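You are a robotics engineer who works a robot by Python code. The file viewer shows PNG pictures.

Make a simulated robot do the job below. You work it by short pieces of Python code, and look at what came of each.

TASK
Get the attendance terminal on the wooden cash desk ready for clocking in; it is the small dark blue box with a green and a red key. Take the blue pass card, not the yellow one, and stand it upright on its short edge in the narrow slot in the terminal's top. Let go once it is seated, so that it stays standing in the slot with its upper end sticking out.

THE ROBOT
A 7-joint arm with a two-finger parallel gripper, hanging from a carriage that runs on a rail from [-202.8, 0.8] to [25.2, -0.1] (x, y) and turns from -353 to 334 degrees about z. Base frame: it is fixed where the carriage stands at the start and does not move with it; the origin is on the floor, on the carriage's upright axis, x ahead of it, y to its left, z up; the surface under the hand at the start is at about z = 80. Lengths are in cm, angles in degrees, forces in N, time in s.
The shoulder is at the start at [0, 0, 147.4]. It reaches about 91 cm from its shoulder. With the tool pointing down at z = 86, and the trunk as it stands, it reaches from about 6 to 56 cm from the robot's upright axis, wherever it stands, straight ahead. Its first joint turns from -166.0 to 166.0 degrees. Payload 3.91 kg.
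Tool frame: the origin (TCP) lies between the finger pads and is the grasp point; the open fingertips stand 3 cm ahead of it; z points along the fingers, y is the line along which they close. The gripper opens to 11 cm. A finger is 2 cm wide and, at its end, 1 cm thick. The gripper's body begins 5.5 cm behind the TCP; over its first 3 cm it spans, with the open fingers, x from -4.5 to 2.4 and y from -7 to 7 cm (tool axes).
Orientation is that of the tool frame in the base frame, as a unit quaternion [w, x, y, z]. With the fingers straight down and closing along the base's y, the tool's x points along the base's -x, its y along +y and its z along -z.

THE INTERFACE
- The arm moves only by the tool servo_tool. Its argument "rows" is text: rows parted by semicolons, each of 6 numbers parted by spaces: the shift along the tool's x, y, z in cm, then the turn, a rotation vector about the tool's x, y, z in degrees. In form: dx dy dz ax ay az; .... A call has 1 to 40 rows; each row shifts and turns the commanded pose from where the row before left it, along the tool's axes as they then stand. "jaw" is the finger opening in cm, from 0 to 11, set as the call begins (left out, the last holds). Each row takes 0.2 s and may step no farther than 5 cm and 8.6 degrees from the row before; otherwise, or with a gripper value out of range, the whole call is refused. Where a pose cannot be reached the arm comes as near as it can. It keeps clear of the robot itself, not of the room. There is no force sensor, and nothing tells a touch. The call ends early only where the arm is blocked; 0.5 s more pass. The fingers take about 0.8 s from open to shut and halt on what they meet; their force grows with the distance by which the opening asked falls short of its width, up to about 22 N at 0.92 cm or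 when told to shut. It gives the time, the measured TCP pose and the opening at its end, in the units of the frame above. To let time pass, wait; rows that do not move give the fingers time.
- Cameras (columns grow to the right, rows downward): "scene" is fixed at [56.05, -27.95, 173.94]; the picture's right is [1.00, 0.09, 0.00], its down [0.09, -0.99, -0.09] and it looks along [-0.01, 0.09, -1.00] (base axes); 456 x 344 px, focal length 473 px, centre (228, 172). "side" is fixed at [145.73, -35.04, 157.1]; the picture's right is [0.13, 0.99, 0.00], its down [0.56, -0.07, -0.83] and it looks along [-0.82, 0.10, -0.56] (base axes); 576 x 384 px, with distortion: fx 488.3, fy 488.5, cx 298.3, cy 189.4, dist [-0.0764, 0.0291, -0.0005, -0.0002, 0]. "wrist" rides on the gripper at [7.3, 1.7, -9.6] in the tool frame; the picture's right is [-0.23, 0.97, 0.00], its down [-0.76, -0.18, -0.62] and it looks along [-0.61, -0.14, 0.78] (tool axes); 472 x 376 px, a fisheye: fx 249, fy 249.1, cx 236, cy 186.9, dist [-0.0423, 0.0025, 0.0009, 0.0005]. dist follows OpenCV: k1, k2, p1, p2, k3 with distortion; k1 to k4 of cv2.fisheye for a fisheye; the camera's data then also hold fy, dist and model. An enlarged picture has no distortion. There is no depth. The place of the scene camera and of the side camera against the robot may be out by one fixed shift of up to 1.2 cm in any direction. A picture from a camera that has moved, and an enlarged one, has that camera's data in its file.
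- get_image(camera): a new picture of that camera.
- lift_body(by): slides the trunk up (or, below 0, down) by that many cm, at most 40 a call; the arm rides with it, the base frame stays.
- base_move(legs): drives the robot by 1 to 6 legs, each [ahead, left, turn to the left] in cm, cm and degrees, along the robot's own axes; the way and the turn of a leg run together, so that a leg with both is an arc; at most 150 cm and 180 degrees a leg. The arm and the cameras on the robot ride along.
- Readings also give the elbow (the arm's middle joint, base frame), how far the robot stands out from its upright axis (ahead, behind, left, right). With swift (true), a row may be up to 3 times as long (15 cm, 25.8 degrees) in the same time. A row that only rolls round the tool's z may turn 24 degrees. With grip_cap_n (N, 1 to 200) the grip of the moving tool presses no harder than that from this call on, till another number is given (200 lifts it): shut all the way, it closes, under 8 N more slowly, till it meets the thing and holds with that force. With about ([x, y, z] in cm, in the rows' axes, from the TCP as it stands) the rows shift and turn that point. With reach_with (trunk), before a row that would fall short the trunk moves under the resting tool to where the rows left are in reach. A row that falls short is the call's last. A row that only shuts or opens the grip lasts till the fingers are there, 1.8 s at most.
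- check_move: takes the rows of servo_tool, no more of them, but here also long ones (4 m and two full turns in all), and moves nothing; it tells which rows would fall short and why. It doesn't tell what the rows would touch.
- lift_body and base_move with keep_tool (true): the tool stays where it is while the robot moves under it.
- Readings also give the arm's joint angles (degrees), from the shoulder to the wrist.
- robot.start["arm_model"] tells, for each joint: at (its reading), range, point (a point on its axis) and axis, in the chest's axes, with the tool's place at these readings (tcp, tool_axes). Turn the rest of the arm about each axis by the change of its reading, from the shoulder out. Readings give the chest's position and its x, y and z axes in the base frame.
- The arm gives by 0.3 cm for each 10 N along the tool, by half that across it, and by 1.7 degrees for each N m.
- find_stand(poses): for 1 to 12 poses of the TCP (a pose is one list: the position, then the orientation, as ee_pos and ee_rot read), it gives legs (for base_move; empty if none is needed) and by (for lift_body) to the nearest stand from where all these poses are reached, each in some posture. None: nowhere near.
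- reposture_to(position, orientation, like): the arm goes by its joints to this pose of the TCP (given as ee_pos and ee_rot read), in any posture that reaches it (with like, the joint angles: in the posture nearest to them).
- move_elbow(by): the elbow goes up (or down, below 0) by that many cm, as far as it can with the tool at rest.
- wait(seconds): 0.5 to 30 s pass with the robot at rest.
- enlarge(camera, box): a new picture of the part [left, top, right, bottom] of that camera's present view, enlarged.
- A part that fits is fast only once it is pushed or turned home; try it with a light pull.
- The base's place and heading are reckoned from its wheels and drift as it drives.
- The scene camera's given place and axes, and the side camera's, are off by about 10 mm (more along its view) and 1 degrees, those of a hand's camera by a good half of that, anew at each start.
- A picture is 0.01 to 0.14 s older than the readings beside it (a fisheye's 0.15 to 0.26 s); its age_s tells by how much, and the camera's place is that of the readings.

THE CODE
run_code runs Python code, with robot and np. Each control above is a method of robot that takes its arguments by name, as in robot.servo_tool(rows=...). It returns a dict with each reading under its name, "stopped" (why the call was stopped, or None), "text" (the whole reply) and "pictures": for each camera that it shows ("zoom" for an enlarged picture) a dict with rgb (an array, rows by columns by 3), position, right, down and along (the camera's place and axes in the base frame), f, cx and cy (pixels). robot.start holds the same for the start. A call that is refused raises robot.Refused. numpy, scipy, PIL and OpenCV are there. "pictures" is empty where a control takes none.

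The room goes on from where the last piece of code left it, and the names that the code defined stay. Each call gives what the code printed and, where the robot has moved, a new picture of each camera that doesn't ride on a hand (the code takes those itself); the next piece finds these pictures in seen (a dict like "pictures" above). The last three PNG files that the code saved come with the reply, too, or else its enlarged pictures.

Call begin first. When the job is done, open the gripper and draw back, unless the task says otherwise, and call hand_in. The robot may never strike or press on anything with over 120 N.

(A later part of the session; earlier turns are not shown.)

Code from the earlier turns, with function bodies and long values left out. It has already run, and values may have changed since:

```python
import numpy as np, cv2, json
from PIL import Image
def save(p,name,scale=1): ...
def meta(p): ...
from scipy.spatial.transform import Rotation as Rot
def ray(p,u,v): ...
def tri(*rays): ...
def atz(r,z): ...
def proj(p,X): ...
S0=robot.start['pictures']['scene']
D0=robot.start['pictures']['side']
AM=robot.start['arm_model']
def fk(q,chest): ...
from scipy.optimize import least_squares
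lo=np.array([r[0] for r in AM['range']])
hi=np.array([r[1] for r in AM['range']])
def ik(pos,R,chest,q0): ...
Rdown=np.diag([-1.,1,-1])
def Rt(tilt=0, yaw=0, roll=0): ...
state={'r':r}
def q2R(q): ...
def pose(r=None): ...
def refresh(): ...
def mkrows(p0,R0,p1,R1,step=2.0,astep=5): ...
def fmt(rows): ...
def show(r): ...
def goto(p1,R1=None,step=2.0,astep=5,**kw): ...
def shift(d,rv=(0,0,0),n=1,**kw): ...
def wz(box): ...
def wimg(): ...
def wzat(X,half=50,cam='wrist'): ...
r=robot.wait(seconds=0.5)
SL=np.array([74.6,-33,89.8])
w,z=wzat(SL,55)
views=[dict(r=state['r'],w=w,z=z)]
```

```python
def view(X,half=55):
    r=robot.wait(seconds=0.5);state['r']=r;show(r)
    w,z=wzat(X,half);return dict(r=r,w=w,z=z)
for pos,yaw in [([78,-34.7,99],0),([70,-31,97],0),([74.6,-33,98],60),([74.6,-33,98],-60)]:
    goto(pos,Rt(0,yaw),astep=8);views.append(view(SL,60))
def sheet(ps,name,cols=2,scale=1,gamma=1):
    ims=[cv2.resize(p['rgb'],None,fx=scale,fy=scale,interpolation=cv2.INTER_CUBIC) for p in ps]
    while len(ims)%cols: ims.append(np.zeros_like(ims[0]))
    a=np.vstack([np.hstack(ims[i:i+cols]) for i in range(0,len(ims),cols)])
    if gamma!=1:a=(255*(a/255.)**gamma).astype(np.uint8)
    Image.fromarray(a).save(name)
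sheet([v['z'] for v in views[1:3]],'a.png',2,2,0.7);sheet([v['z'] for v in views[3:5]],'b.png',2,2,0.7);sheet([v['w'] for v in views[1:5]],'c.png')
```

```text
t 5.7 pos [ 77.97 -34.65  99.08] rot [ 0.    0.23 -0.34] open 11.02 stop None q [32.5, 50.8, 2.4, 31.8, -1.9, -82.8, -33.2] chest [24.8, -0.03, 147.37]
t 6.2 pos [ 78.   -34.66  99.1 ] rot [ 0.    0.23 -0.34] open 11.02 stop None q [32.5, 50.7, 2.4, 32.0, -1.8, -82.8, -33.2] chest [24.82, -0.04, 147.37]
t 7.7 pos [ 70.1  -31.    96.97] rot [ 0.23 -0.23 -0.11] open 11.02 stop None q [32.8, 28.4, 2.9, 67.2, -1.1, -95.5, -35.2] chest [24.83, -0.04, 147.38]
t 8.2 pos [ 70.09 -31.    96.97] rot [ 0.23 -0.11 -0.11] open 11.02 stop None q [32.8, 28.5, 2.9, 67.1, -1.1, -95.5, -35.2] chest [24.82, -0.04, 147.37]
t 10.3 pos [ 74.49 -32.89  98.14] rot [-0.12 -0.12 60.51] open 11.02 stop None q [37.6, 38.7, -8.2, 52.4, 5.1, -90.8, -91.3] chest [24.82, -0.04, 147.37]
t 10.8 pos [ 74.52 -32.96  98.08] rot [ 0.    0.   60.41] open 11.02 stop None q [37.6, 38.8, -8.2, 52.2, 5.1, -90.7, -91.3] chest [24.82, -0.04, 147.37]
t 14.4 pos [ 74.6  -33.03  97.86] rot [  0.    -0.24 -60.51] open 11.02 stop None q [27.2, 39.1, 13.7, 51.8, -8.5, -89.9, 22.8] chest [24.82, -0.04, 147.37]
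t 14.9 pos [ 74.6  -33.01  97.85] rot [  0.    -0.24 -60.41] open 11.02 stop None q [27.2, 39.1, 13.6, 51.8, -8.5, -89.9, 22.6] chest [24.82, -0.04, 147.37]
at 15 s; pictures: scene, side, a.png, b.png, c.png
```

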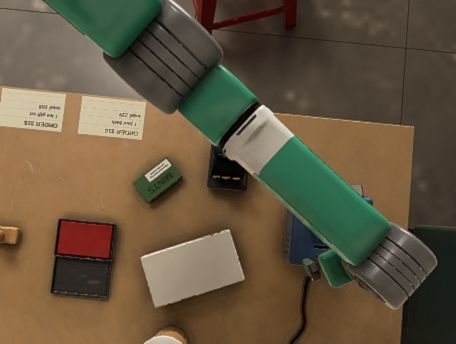

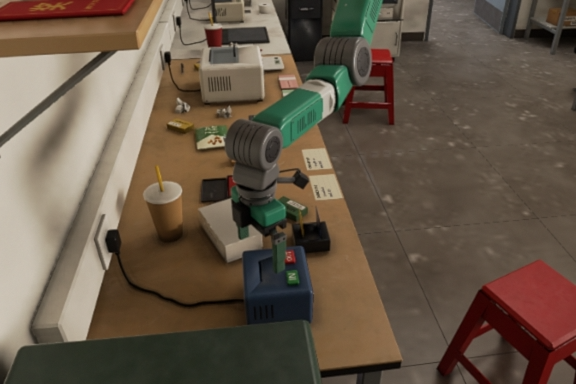

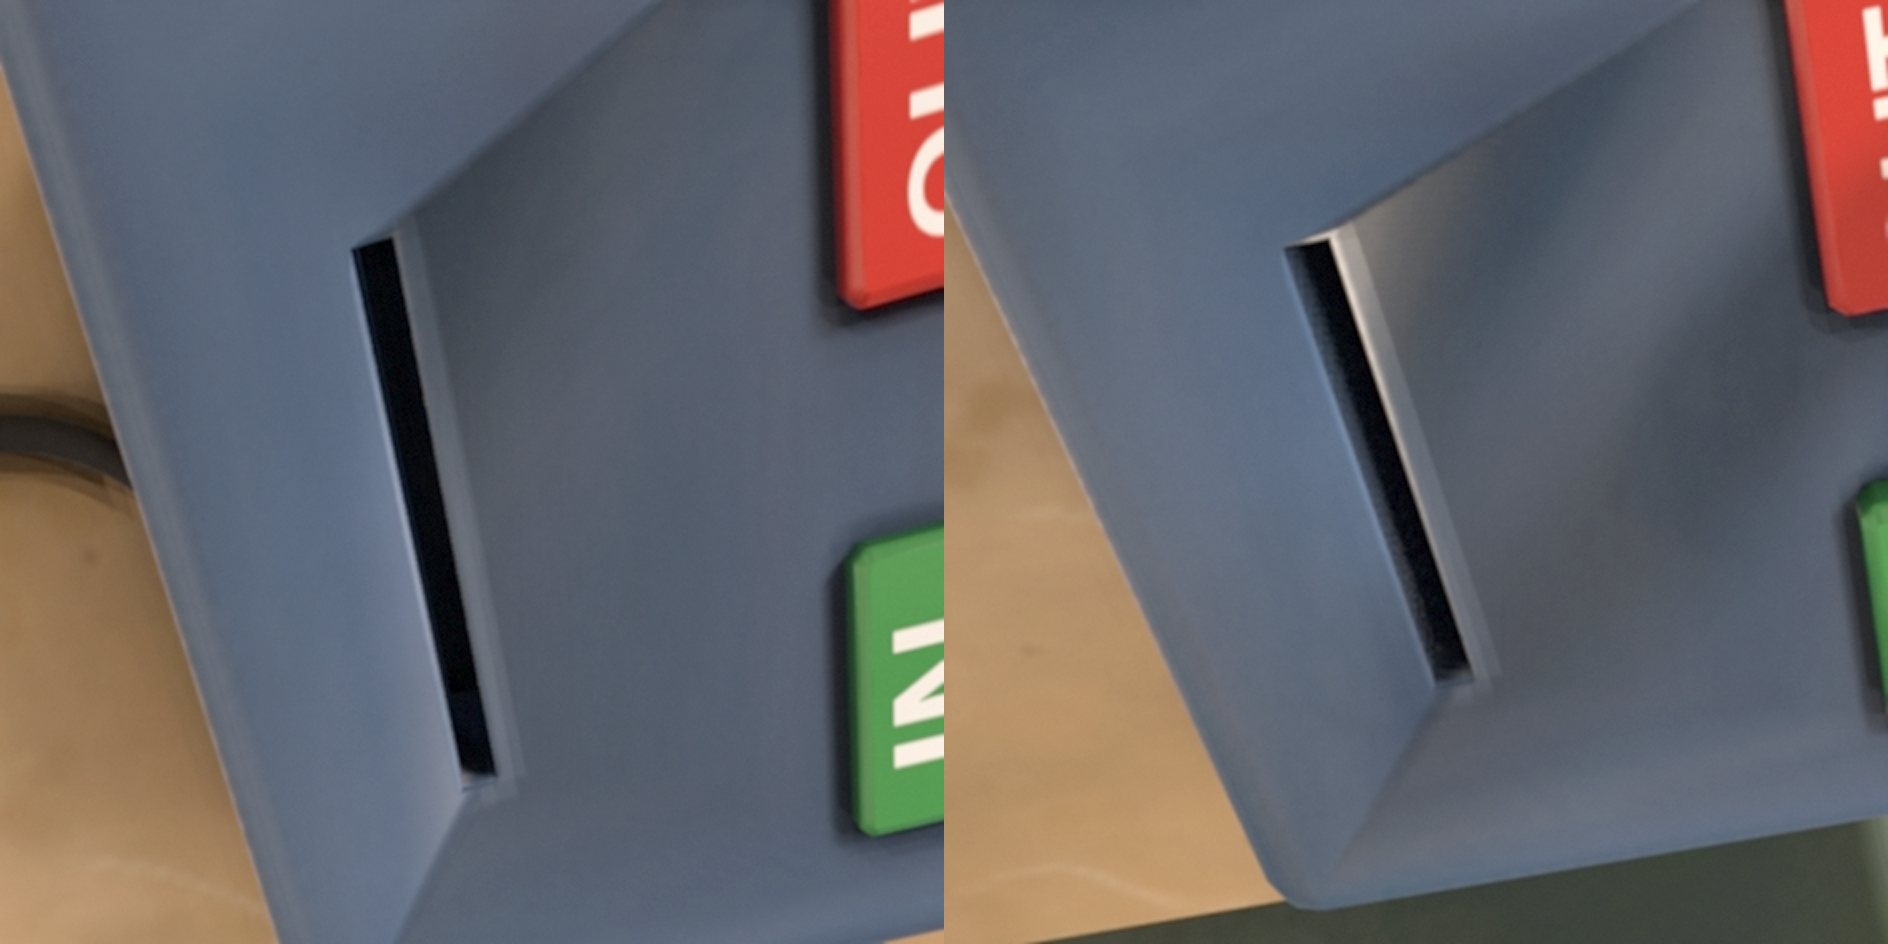

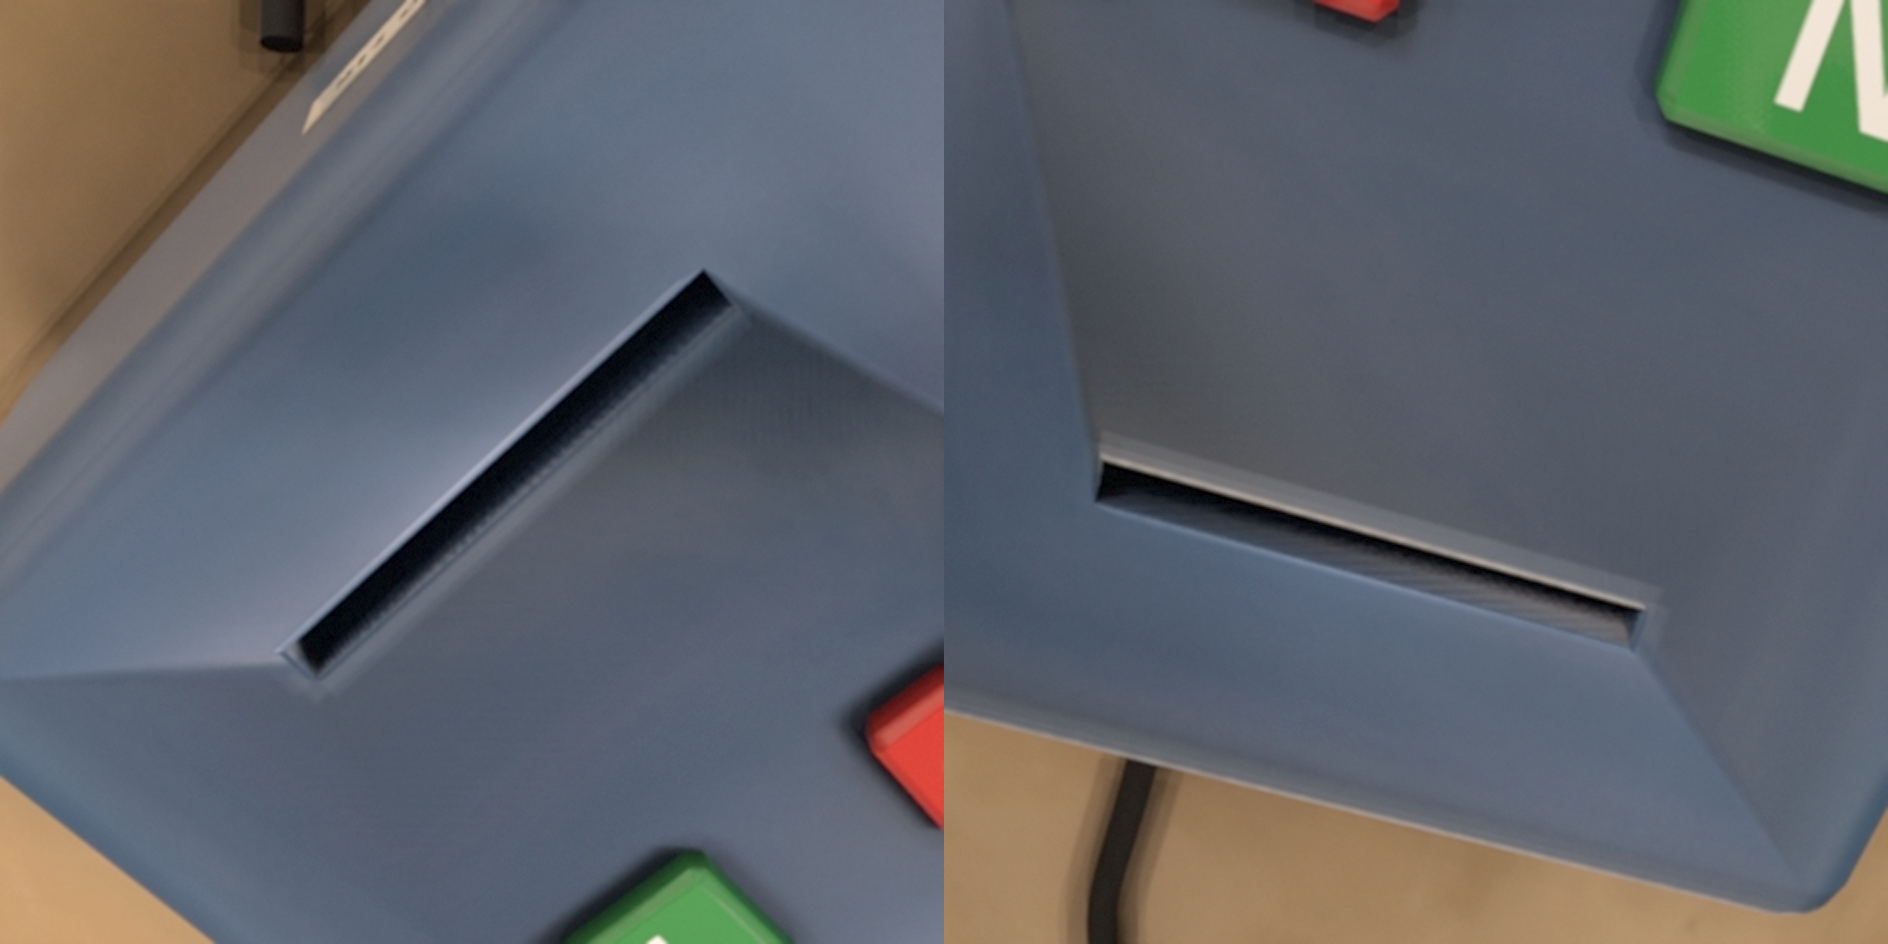

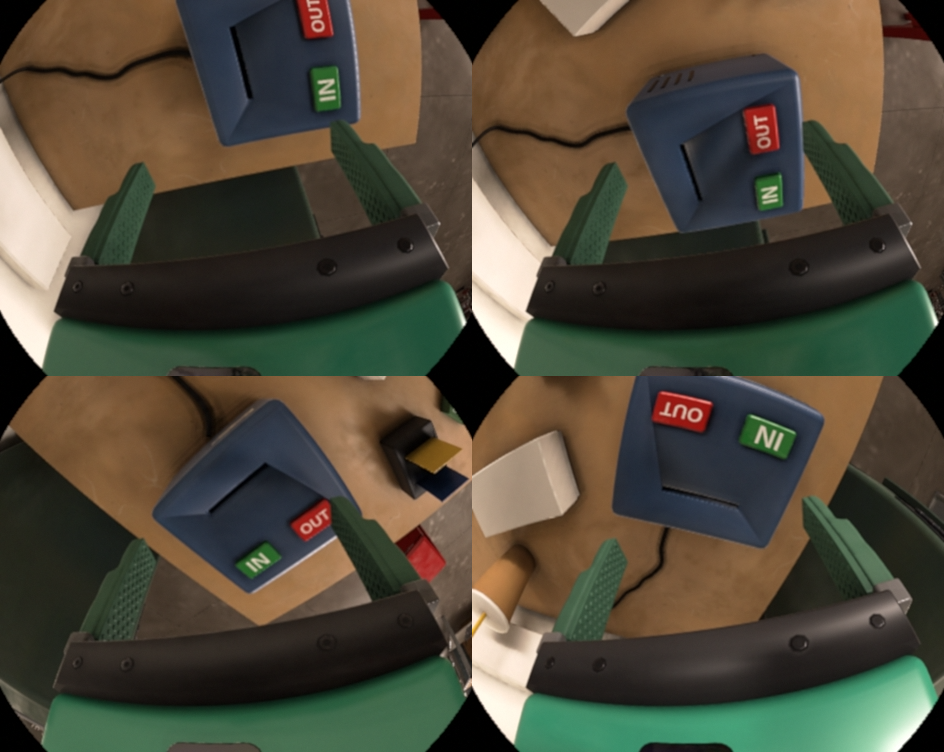

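```python
CD=np.array([55.4,-18.3,86.5])
goto([66,-26,99],Rt(0,-30),astep=8)
cv=[]
for pos,yaw in [([55.4,-18.3,97],-60),([55.4,-18.3,97],60),([51,-21,96],0),([55.4,-18.3,95],0)]:
    goto(pos,Rt(0,yaw),astep=8);cv.append(view(CD,70))
sheet([v['z'] for v in cv[0:2]],'a.png',2,2,0.7);sheet([v['z'] for v in cv[2:4]],'b.png',2,2,0.7);sheet([v['w'] for v in cv],'c.png')
```

```text
t 16.6 pos [ 65.96 -25.92  99.31] rot [  0.12  -0.12 -29.91] open 11.02 stop None q [25.3, 17.6, 9.1, 87.4, -2.6, -104.6, -4.5] chest [24.82, -0.04, 147.37]
t 18.5 pos [ 55.56 -18.55  96.99] rot [  0.     0.   -59.59] open 11.02 stop None q [20.3, -3.3, 10.0, 109.1, 0.5, -105.9, 29.7] chest [24.83, -0.04, 147.37]
t 19.0 pos [ 55.54 -18.54  96.98] rot [ -0.24   0.24 -60.  ] open 11.02 stop None q [20.3, -3.3, 10.0, 109.0, 0.5, -105.9, 30.1] chest [24.82, -0.04, 147.37]
t 22.7 pos [ 55.03 -18.14  96.74] rot [ 0.24  0.   60.  ] open 11.02 stop None q [15.4, -4.2, 14.8, 109.8, 1.2, -105.9, -89.6] chest [24.82, -0.04, 147.37]
t 23.2 pos [ 55.03 -18.15  96.74] rot [ 0.24  0.12 59.9 ] open 11.02 stop None q [15.4, -4.2, 14.8, 109.8, 1.2, -105.9, -89.5] chest [24.82, -0.04, 147.37]
t 25.3 pos [ 51.23 -21.15  96.07] rot [ 0.23 -0.46  0.  ] open 11.02 stop None q [21.5, -7.1, 15.5, 111.5, 2.2, -104.5, -36.2] chest [24.82, -0.04, 147.37]
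t 25.8 pos [ 51.24 -21.15  96.07] rot [ 0.11 -0.23  0.23] open 11.02 stop None q [21.5, -7.1, 15.5, 111.4, 2.2, -104.5, -36.3] chest [24.82, -0.04, 147.37]
t 27.1 pos [ 55.51 -18.15  95.11] rot [ 0.11 -0.11  0.11] open 11.02 stop None q [18.4, -4.2, 11.6, 106.9, 1.0, -102.7, -29.6] chest [24.82, -0.04, 147.37]
t 27.6 pos [ 55.5  -18.14  95.1 ] rot [ 0.11 -0.11  0.11] open 11.02 stop None q [18.4, -4.2, 11.6, 106.9, 1.0, -102.7, -29.6] chest [24.82, -0.04, 147.37]
at 28 s; pictures: scene, side, a.png, b.png, c.png
```

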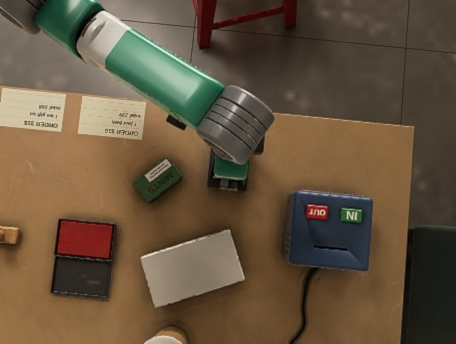

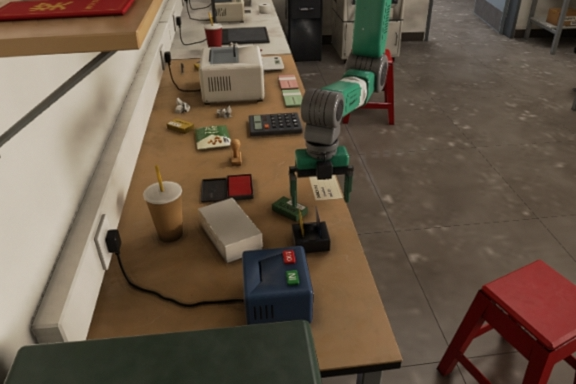

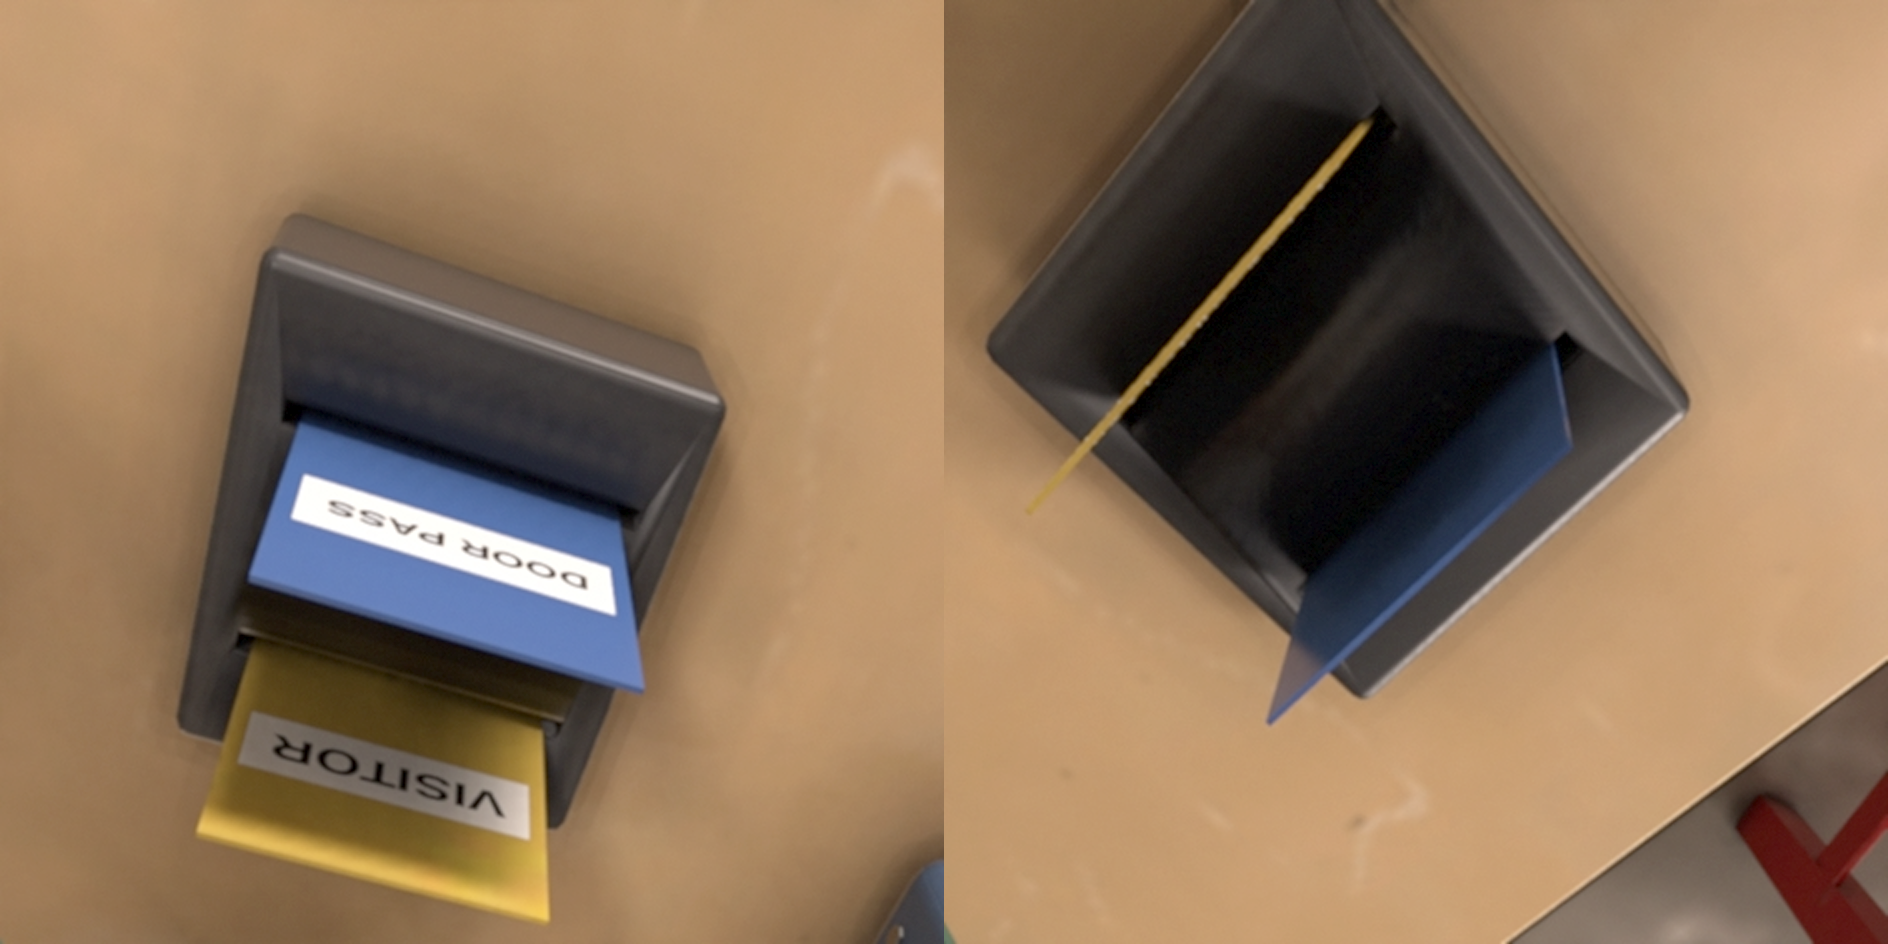

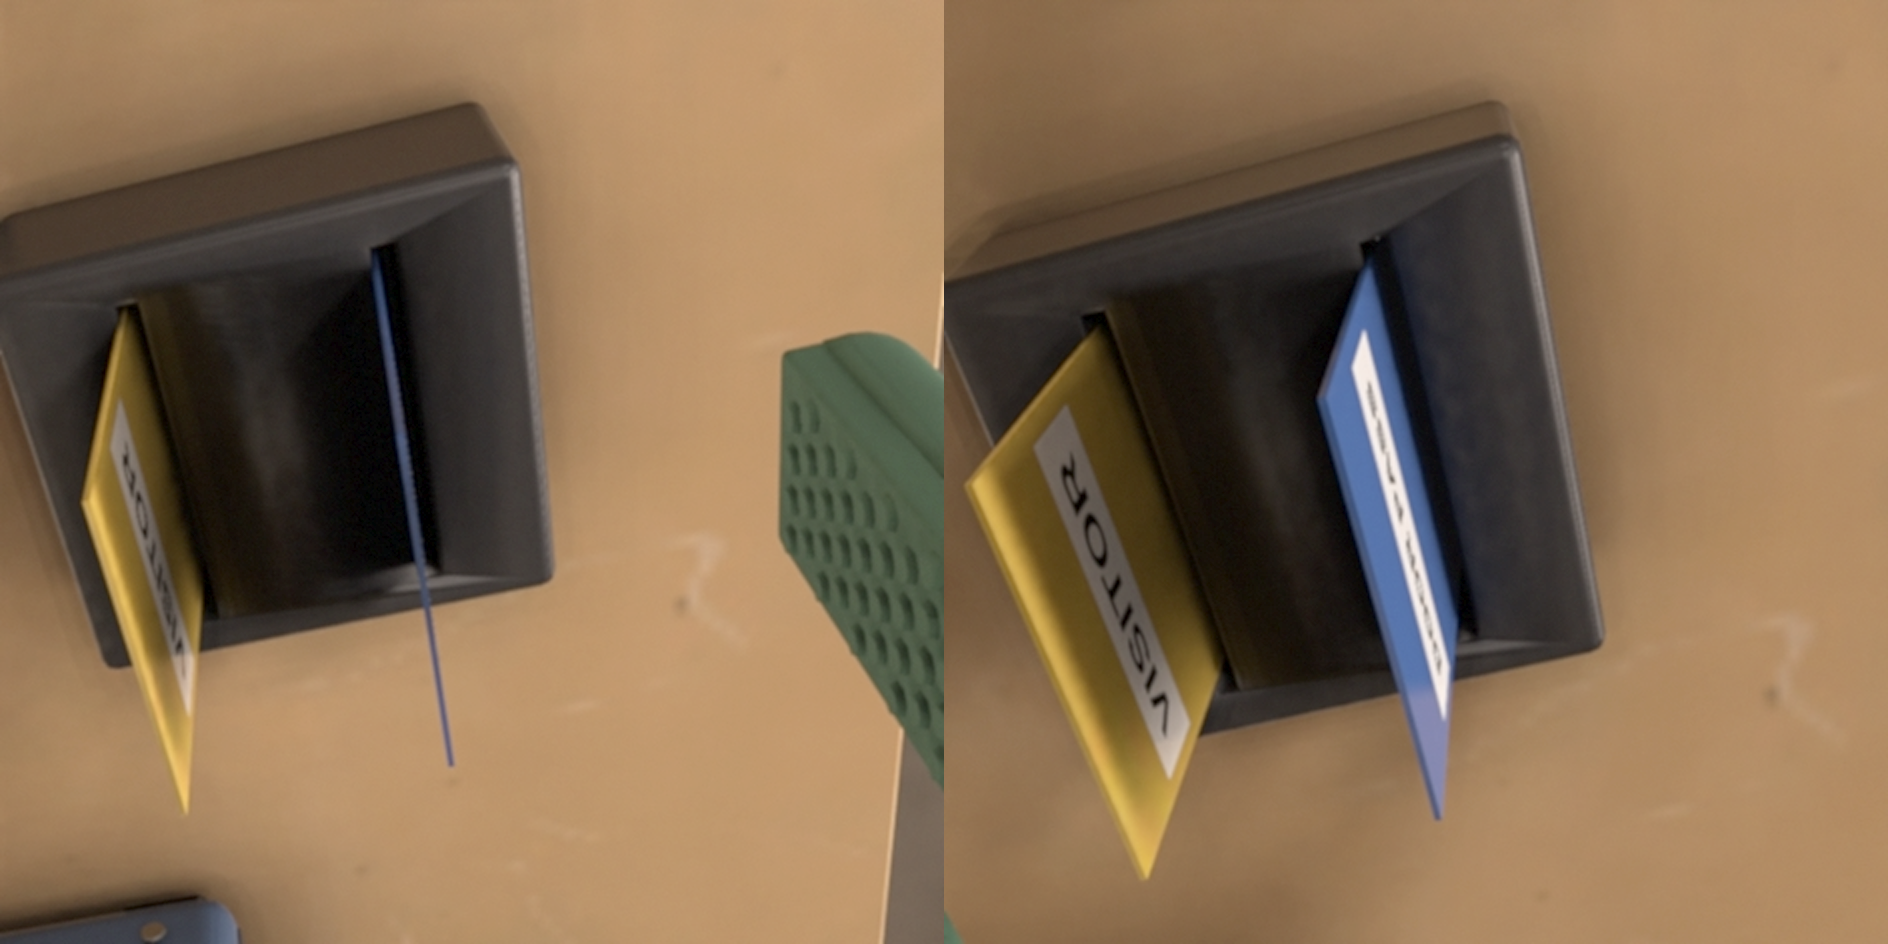

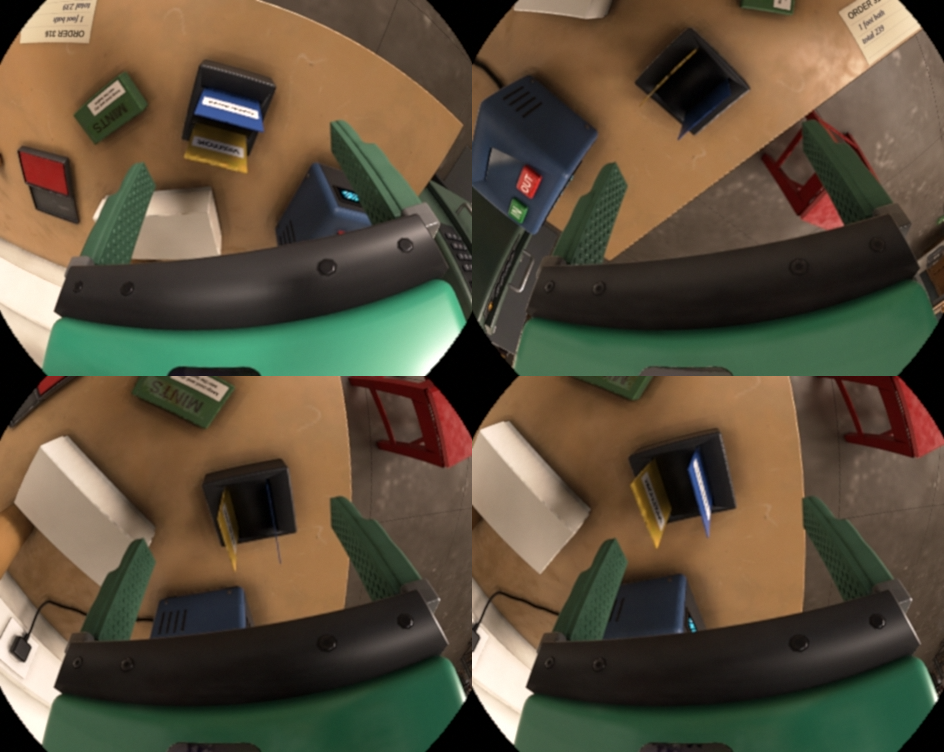

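```python
def camR(p):
    M=np.array([p['right'],p['down'],p['along']]).T;U,_,V=np.linalg.svd(M);return U@V
allv=views+cv
offs=[];rots=[]
for v in allv:
    p,R=pose(v['r']);o=R.T@(v['z']['position']-p);Rc=R.T@camR(v['z']);offs.append(o);rots.append(Rc)
Rn=Rot.from_matrix(rots).mean().as_matrix();on=np.mean(offs,0)
for o,Rc in zip(offs,rots):print(o,Rot.from_matrix(Rc@Rn.T).as_rotvec(degrees=True))
print(on,Rn)
obs={0:dict(A=(347,202),B=(394,189),C=(522,742),D=(483,753)),
1:dict(A=(353,250),B=(392,237),C=(497,777),D=(461,788)),
2:dict(A=(340,249),B=(385,239),C=(529,679),D=(491,686)),
3:dict(A=(704,270),B=(736,306),C=(314,680),D=(280,651)),
4:dict(A=(152,501),B=(158,461),C=(701,609),D=(690,648)),
5:dict(P=(250,581),Q=(643,690),Yp=(197,831),Yq=(549,920)),
6:dict(P=(627,447),Q=(325,723),Yq=(84,513),K=(414,822)),
7:dict(Q=(451,766),Yp=(85,500),Yq=(186,814),K=(682,603)),
8:dict(P=(377,399),Q=(495,820),Yp=(24,485),Yq=(202,879),K=(828,694))}
def bundle(allv,obs,verbose=True):
    names=sorted({n for o in obs.values() for n in o});ids=sorted(obs)
    X0=[tri(*[ray(allv[i]['z'],obs[i][n][0]/2,obs[i][n][1]/2) for i in ids if n in obs[i]]) for n in names]
    if verbose:
        for n,x in zip(names,X0):print('raw',n,x[0],np.round(x[1],2))
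    base={}
    for i in ids:
        v=allv[i];p,R=pose(v['r']);R2=camR(v['z'])@Rn.T;p2=v['z']['position']-R2@on
        base[i]=((p+p2)/2,Rot.from_matrix([R,R2]).mean().as_matrix())
    def cam(x,i):
        k=ids.index(i);d=x[6+6*k:12+6*k];p,R=base[i];p=p+d[:3];R=Rot.from_rotvec(d[3:],degrees=True).as_matrix()@R
        Rc=R@Rot.from_rotvec(x[3:6],degrees=True).as_matrix()@Rn
        c=dict(allv[i]['z']);c.update(position=p+R@(on+x[:3]),right=Rc[:,0],down=Rc[:,1],along=Rc[:,2]);return c
    n0=6+6*len(ids)
    def f(x):
        res=[x[:3]/0.5,x[3:6]/0.6,(x[6:n0].reshape(-1,6)/np.array([.06]*3+[.12]*3)).ravel()]
        for i in ids:
            c=cam(x,i)
            for n,uv in obs[i].items():
                j=names.index(n);res.append((proj(c,x[n0+3*j:n0+3*j+3])*2-uv)/2.0)
        return np.concatenate(res)
    s=least_squares(f,np.r_[np.zeros(n0),np.concatenate([x[0] for x in X0])])
    C=np.linalg.inv(s.jac.T@s.jac);sd=np.sqrt(np.diag(C))
    print('handeye',s.x[:6],sd[:6],'chi2',2*s.cost,'dof',len(s.fun)-len(s.x))
    if verbose:print(s.x[6:n0].reshape(-1,6))
    P={n:s.x[n0+3*j:n0+3*j+3] for j,n in enumerate(names)}
    for j,n in enumerate(names):print(n,P[n],sd[n0+3*j:n0+3*j+3])
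    return s.x[:6],P,{i:cam(s.x,i) for i in ids}
HE,PT,CAMS=bundle(allv,obs)
print('card w',np.linalg.norm(PT['P']-PT['Q']),'slot',np.linalg.norm(PT['A']-PT['D']),np.linalg.norm(PT['A']-PT['B']),np.linalg.norm(PT['C']-PT['D']))
```

```text
[ 7.193  1.719 -9.713] [-0.102  0.075 -0.039]
[ 7.188  1.617 -9.561] [-0.11  -0.223 -0.082]
[ 7.274  1.594 -9.598] [ 0.028  0.061 -0.09 ]
[ 7.305  1.706 -9.54 ] [ 0.043 -0.021  0.008]
[ 7.163  1.644 -9.672] [ 0.011  0.145 -0.115]
[ 7.406  1.825 -9.539] [-0.133  0.087  0.126]
[ 7.324  1.576 -9.725] [ 0.172 -0.144  0.037]
[ 7.174  1.788 -9.685] [0.031 0.021 0.118]
[ 7.178  1.693 -9.481] [ 0.06  -0.001  0.036]
[ 7.245  1.685 -9.613] [[-0.227 -0.761 -0.608]
 [ 0.974 -0.178 -0.141]
 [-0.001 -0.624  0.782]]
raw A [ 71.122 -33.537  90.204] [0.06 0.03 0.04 0.05 0.05]
raw B [ 71.105 -33.072  90.235] [0.07 0.02 0.03 0.05 0.06]
raw C [ 77.127 -33.056  90.225] [0.06 0.02 0.06 0.03 0.04]
raw D [ 77.187 -33.549  90.161] [0.06 0.02 0.05 0.04 0.05]
raw K [ 62.487 -12.955  80.   ] [0.07 0.06 0.06]
raw P [ 52.491 -18.66   89.278] [0.06 0.02 0.07]
raw Q [ 57.937 -18.637  89.237] [0.06 0.02 0.02 0.07]
raw Yp [ 52.466 -22.656  89.288] [0.1  0.02 0.1 ]
raw Yq [ 57.943 -22.665  89.25 ] [0.09 0.05 0.04 0.07]
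handeye [-0.024 -0.154 -0.006 -0.405 -0.095  0.061] [0.118 0.095 0.499 0.233 0.326 0.382] chi2 13.091047869394297 dof 47
[[ 0.033 -0.011  0.01  -0.007 -0.022 -0.006]
 [ 0.013  0.001  0.038  0.004 -0.006 -0.004]
 [-0.007  0.015 -0.026  0.012  0.032  0.035]
 [-0.007  0.    -0.026  0.     0.006  0.014]
 [-0.032 -0.005  0.004 -0.003  0.002 -0.038]
 [ 0.02  -0.004 -0.003 -0.008  0.004  0.055]
 [ 0.011 -0.014  0.001 -0.014 -0.005  0.013]
 [ 0.04   0.02   0.024  0.005 -0.043 -0.027]
 [-0.071 -0.002 -0.023  0.021  0.03  -0.045]]
A [ 71.137 -33.53   90.309] [0.052 0.047 0.522]
B [ 71.123 -33.068  90.343] [0.052 0.047 0.522]
C [ 77.106 -33.068  90.343] [0.056 0.045 0.526]
D [ 77.164 -33.558  90.279] [0.056 0.046 0.527]
K [ 62.211 -13.053  80.507] [0.176 0.111 0.638]
P [ 52.44  -18.703  89.545] [0.048 0.046 0.523]
Q [ 57.811 -18.697  89.49 ] [0.066 0.049 0.524]
Yp [ 52.427 -22.691  89.459] [0.059 0.063 0.523]
Yq [ 57.811 -22.665  89.489] [0.072 0.063 0.525]
card w 5.3721142587719575 slot 6.02726622127312 0.4640724949714794 0.4970633505534233
at 28 s; pictures: none, as the robot has not moved
```

```python
def atax(r,ax,val):
    o,d=r;return o+d*(val-o[ax])/d[ax]
print('slot floor',atax(ray(CAMS[1],465/2,690/2),0,77.135))
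a=views[1]['z']['rgb'][300:420,190:290].astype(float)
Image.fromarray(np.clip(a*8,0,255).astype(np.uint8)).resize((800,960),Image.BICUBIC).save('a.png')
print('holder slot',tri(ray(CAMS[7],372/2,249/2),ray(CAMS[8],416/2,245/2),ray(CAMS[6],609/2,342/2)))
print('holder slot',tri(ray(CAMS[7],397/2,243/2),ray(CAMS[8],438/2,238/2),ray(CAMS[5],285/2,399/2)))
def fix(p):
    R=camR(p)@Rn.T;Rc=R@Rot.from_rotvec(HE[3:6],degrees=True).as_matrix()@Rn
    c=dict(p);c.update(position=p['position']+R@HE[:3],right=Rc[:,0],down=Rc[:,1],along=Rc[:,2]);return c
def toolcam(p):
    Rc=Rot.from_rotvec(HE[3:6],degrees=True).as_matrix()@Rn
    c=dict(p);c.update(position=on+HE[:3],right=Rc[:,0],down=Rc[:,1],along=Rc[:,2]);return c
zl=wz([110,150,190,230]);zr=wz([305,105,385,185])
r=robot.servo_tool(rows='0 0 0 0 0 0;0 0 0 0 0 0;0 0 0 0 0 0',jaw=2.0);state['r']=r;show(r)
v=view([55.4,-18.3,91],70)
sheet([zl,zr],'b.png',2,2);sheet([v['z']],'c.png',1,2)
```

```text
slot floor [ 77.135 -33.288  85.811]
holder slot (array([ 52.326, -18.389,  83.631]), [0.02899280779903386, 0.09430271097720273, 0.11889651996688232])
holder slot (array([ 52.145, -18.051,  84.023]), [0.021236069109854223, 0.04384114059167821, 0.02381747025065226])
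t 28.9 pos [ 55.5  -18.14  95.09] rot [ 0.11 -0.11  0.11] open 1.97 stop None q [18.4, -4.2, 11.6, 106.9, 1.0, -102.7, -29.6] chest [24.82, -0.04, 147.37]
t 29.4 pos [ 55.5  -18.14  95.09] rot [ 0.11 -0.11  0.11] open 1.97 stop None q [18.4, -4.2, 11.6, 106.9, 1.0, -102.7, -29.6] chest [24.82, -0.04, 147.37]
at 29 s; pictures: scene, side, a.png, b.png, c.png
```

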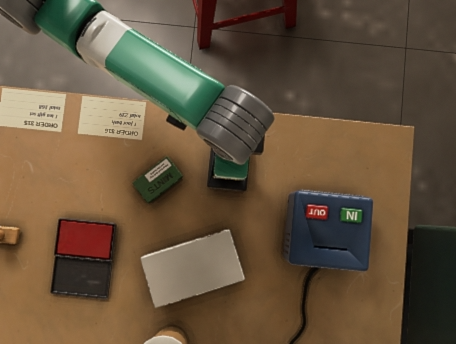

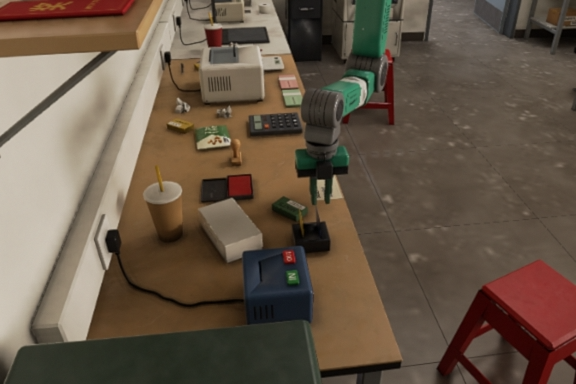

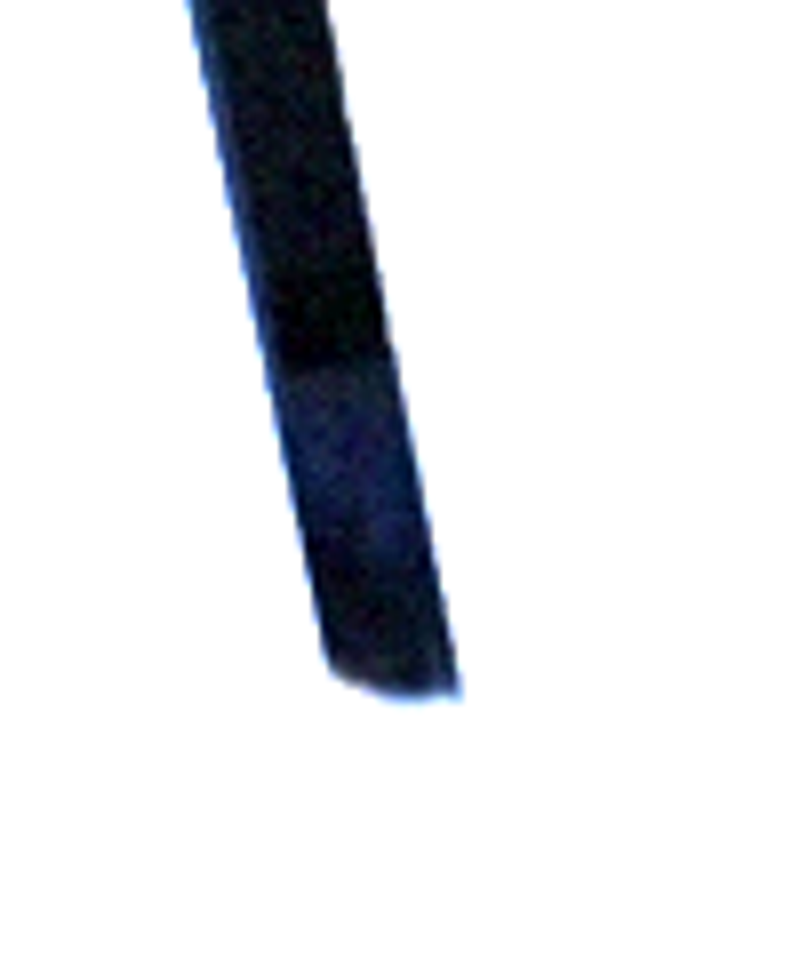

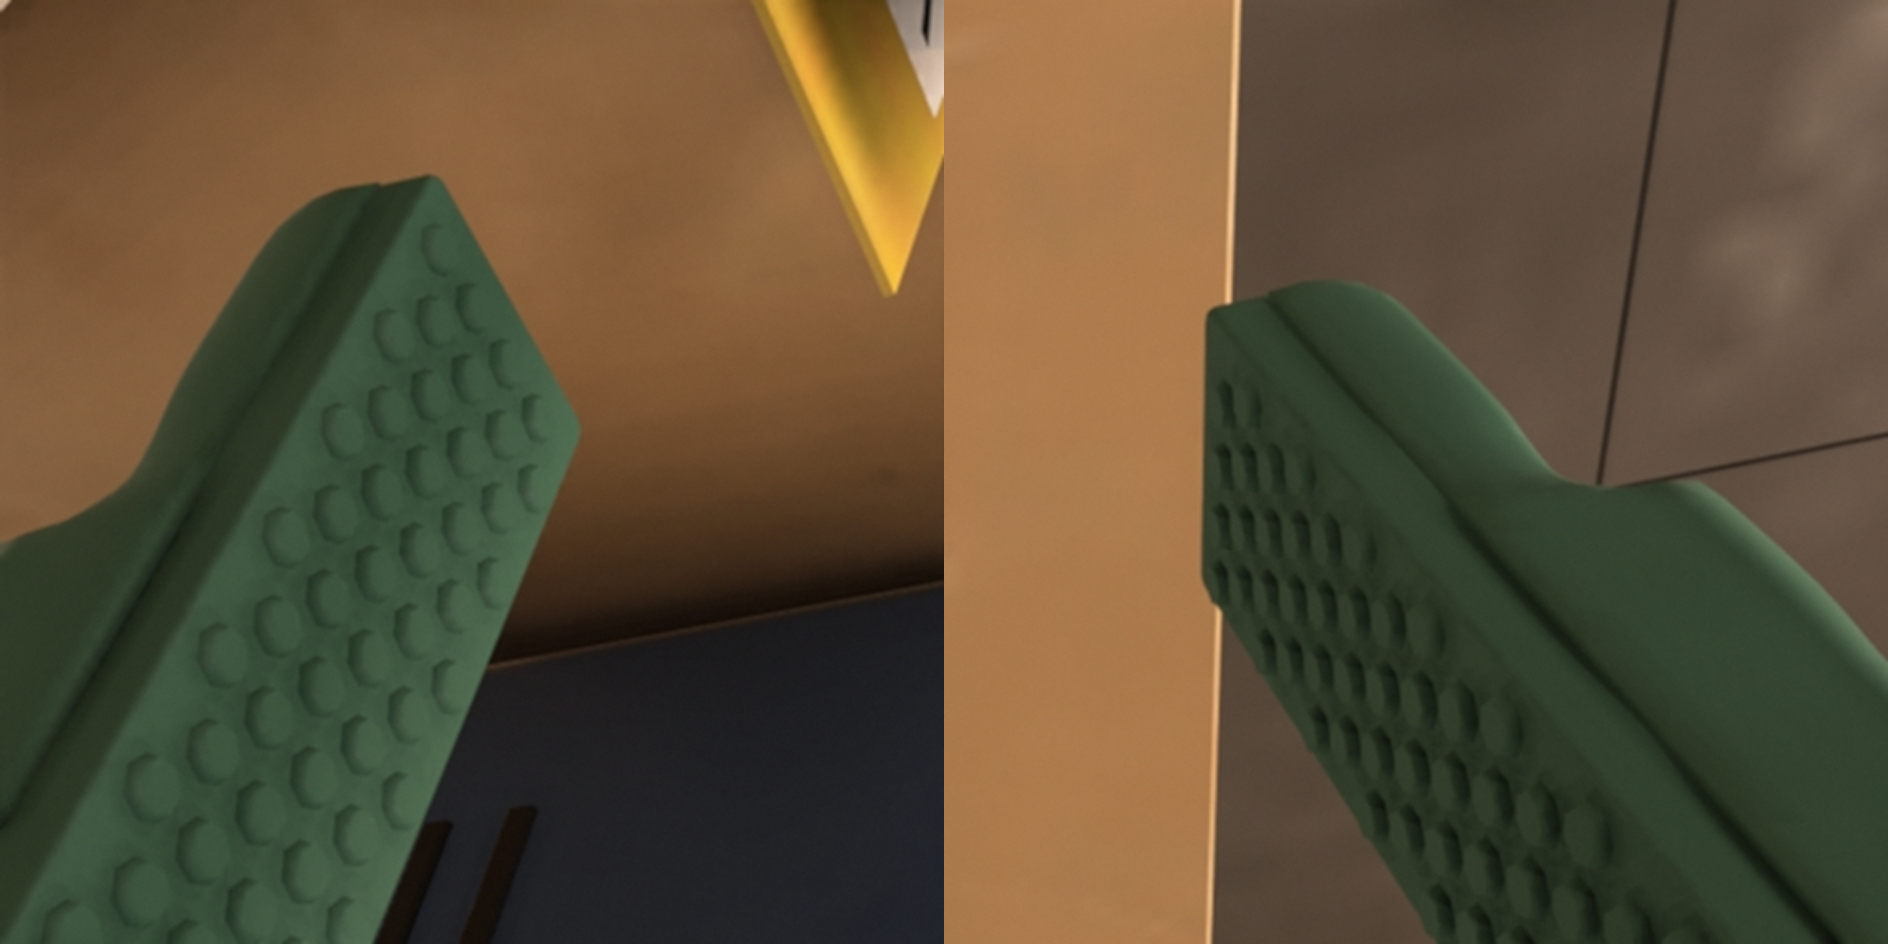

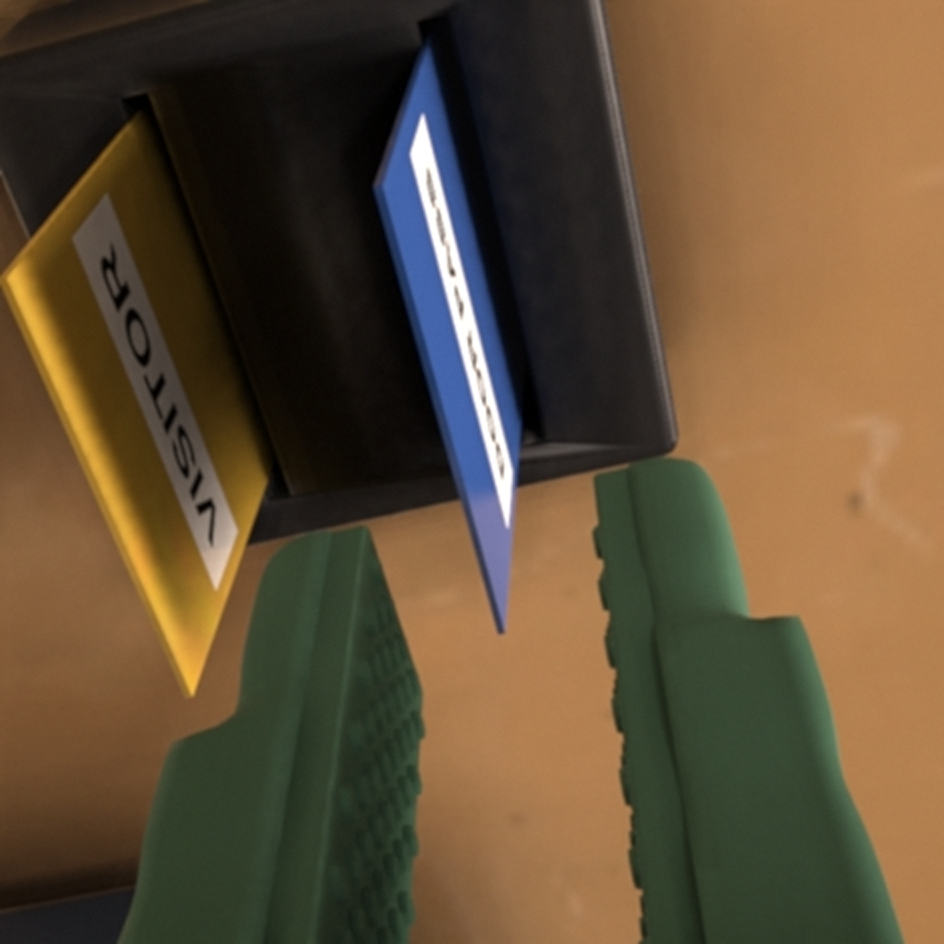

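```python
zc=v['z']
L1=ray(toolcam(zl),434/2,176/2);L2=ray(toolcam(zl),581/2,432/2);R1=ray(toolcam(zr),264/2,313/2);R2=ray(toolcam(zr),259/2,578/2)
L3=ray(toolcam(zc),367/2,526/2);R3=ray(toolcam(zc),594/2,477/2);L4=ray(toolcam(zc),423/2,700/2)
for zt in (2.6,2.8,3.0,3.2):
    print(zt,[atz(x,zt)[:2].round(2).tolist() for x in (L1,L2,R1,R2,L3,L4,R3)])
goto([55.13,-18.45,93.3],Rdown,step=1.0)
v=view([55.13,-18.5,89],70);sheet([v['z']],'c.png',1,2)
```

```text
2.6 [[0.91, -5.65], [-1.04, -5.64], [0.95, 5.57], [-0.94, 5.58], [0.94, -1.1], [-1.08, -1.11], [0.94, 1.03]]
2.8 [[0.81, -5.77], [-1.18, -5.76], [0.85, 5.64], [-1.07, 5.65], [0.83, -1.15], [-1.22, -1.15], [0.84, 1.02]]
3.0 [[0.71, -5.89], [-1.31, -5.88], [0.75, 5.7], [-1.2, 5.71], [0.73, -1.19], [-1.36, -1.2], [0.73, 1.01]]
3.2 [[0.61, -6.0], [-1.45, -5.99], [0.64, 5.77], [-1.34, 5.78], [0.63, -1.23], [-1.49, -1.24], [0.63, 1.01]]
t 30.3 pos [ 55.02 -18.54  93.33] rot [ 0.    0.11 -0.23] open 1.97 stop None q [18.6, -4.7, 12.0, 104.2, 0.8, -99.8, -30.0] chest [24.81, -0.05, 147.37]
t 30.8 pos [ 55.03 -18.53  93.34] rot [ 0.    0.11 -0.23] open 1.97 stop None q [18.6, -4.7, 12.0, 104.3, 0.8, -99.8, -30.0] chest [24.82, -0.04, 147.37]
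at 31 s; pictures: scene, side, c.png
```

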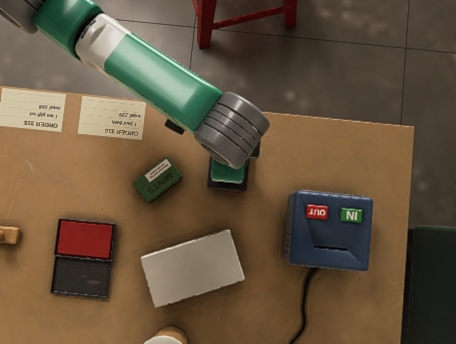

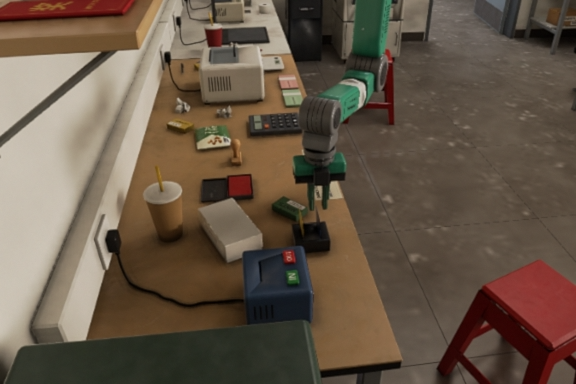

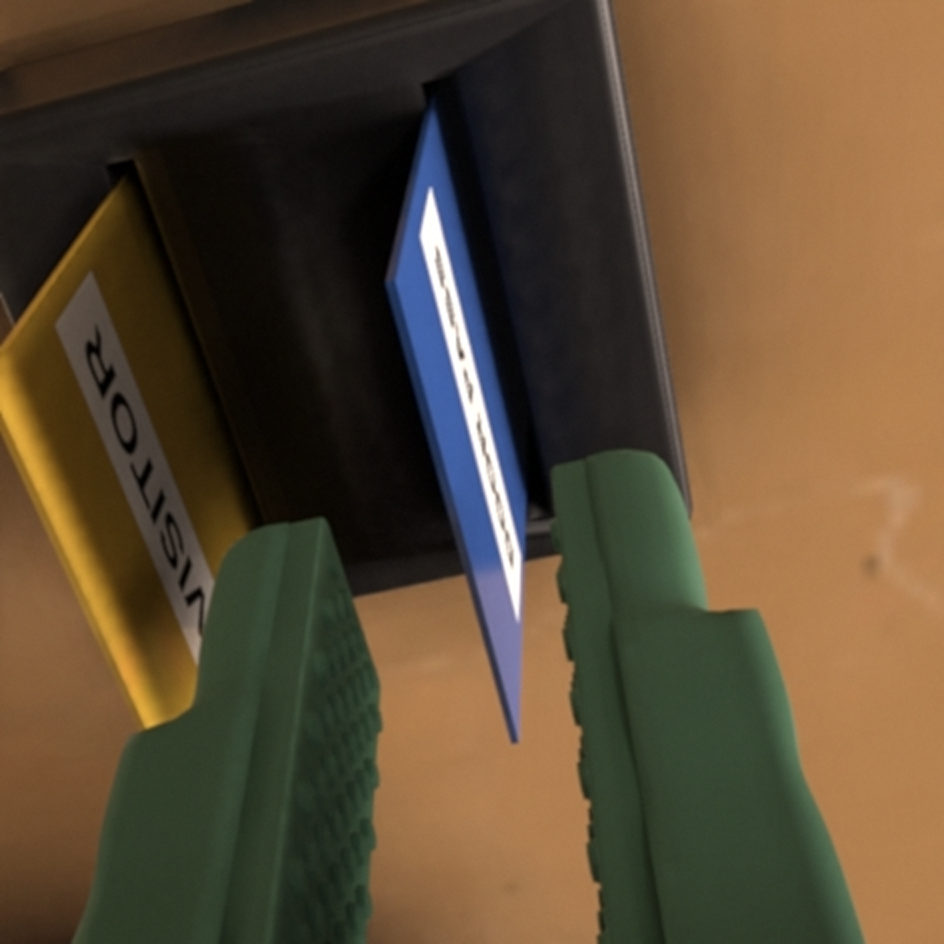

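```python
HE=HE.copy();HE[2]+=0.42
for n in PT: PT[n]=PT[n]-np.array([0,0,0.42])
goto([55.13,-18.32,91.0],Rdown,step=0.6)
goto([55.13,-18.32,89.6],Rdown,step=0.4)
v=view([55.13,-18.4,87],85)
_,zs=wzat([55.13,-18.4,87.5],32,'side')
sheet([v['z']],'c.png',1,2);save(zs,'s.png',2)
for n in 'PQ':print(n,proj(fix(v['z']),PT[n])*2)
```

```text
t 32.3 pos [ 55.21 -18.37  90.89] rot [ 0.    0.11 -0.23] open 1.97 stop None q [18.4, -4.7, 11.8, 100.5, 0.8, -96.0, -29.6] chest [24.82, -0.04, 147.37]
t 33.5 pos [ 55.14 -18.37  89.76] rot [-0.11  0.23  0.34] open 1.97 stop None q [18.3, -4.8, 11.7, 98.7, 0.8, -94.2, -30.0] chest [24.82, -0.04, 147.37]
t 34.0 pos [ 55.15 -18.37  89.77] rot [-0.11  0.23  0.34] open 1.97 stop None q [18.3, -4.8, 11.7, 98.7, 0.8, -94.2, -30.0] chest [24.82, -0.04, 147.37]
P [384.956 403.404]
Q [513.552 813.295]
at 34 s; pictures: scene, side, c.png, s.png
```

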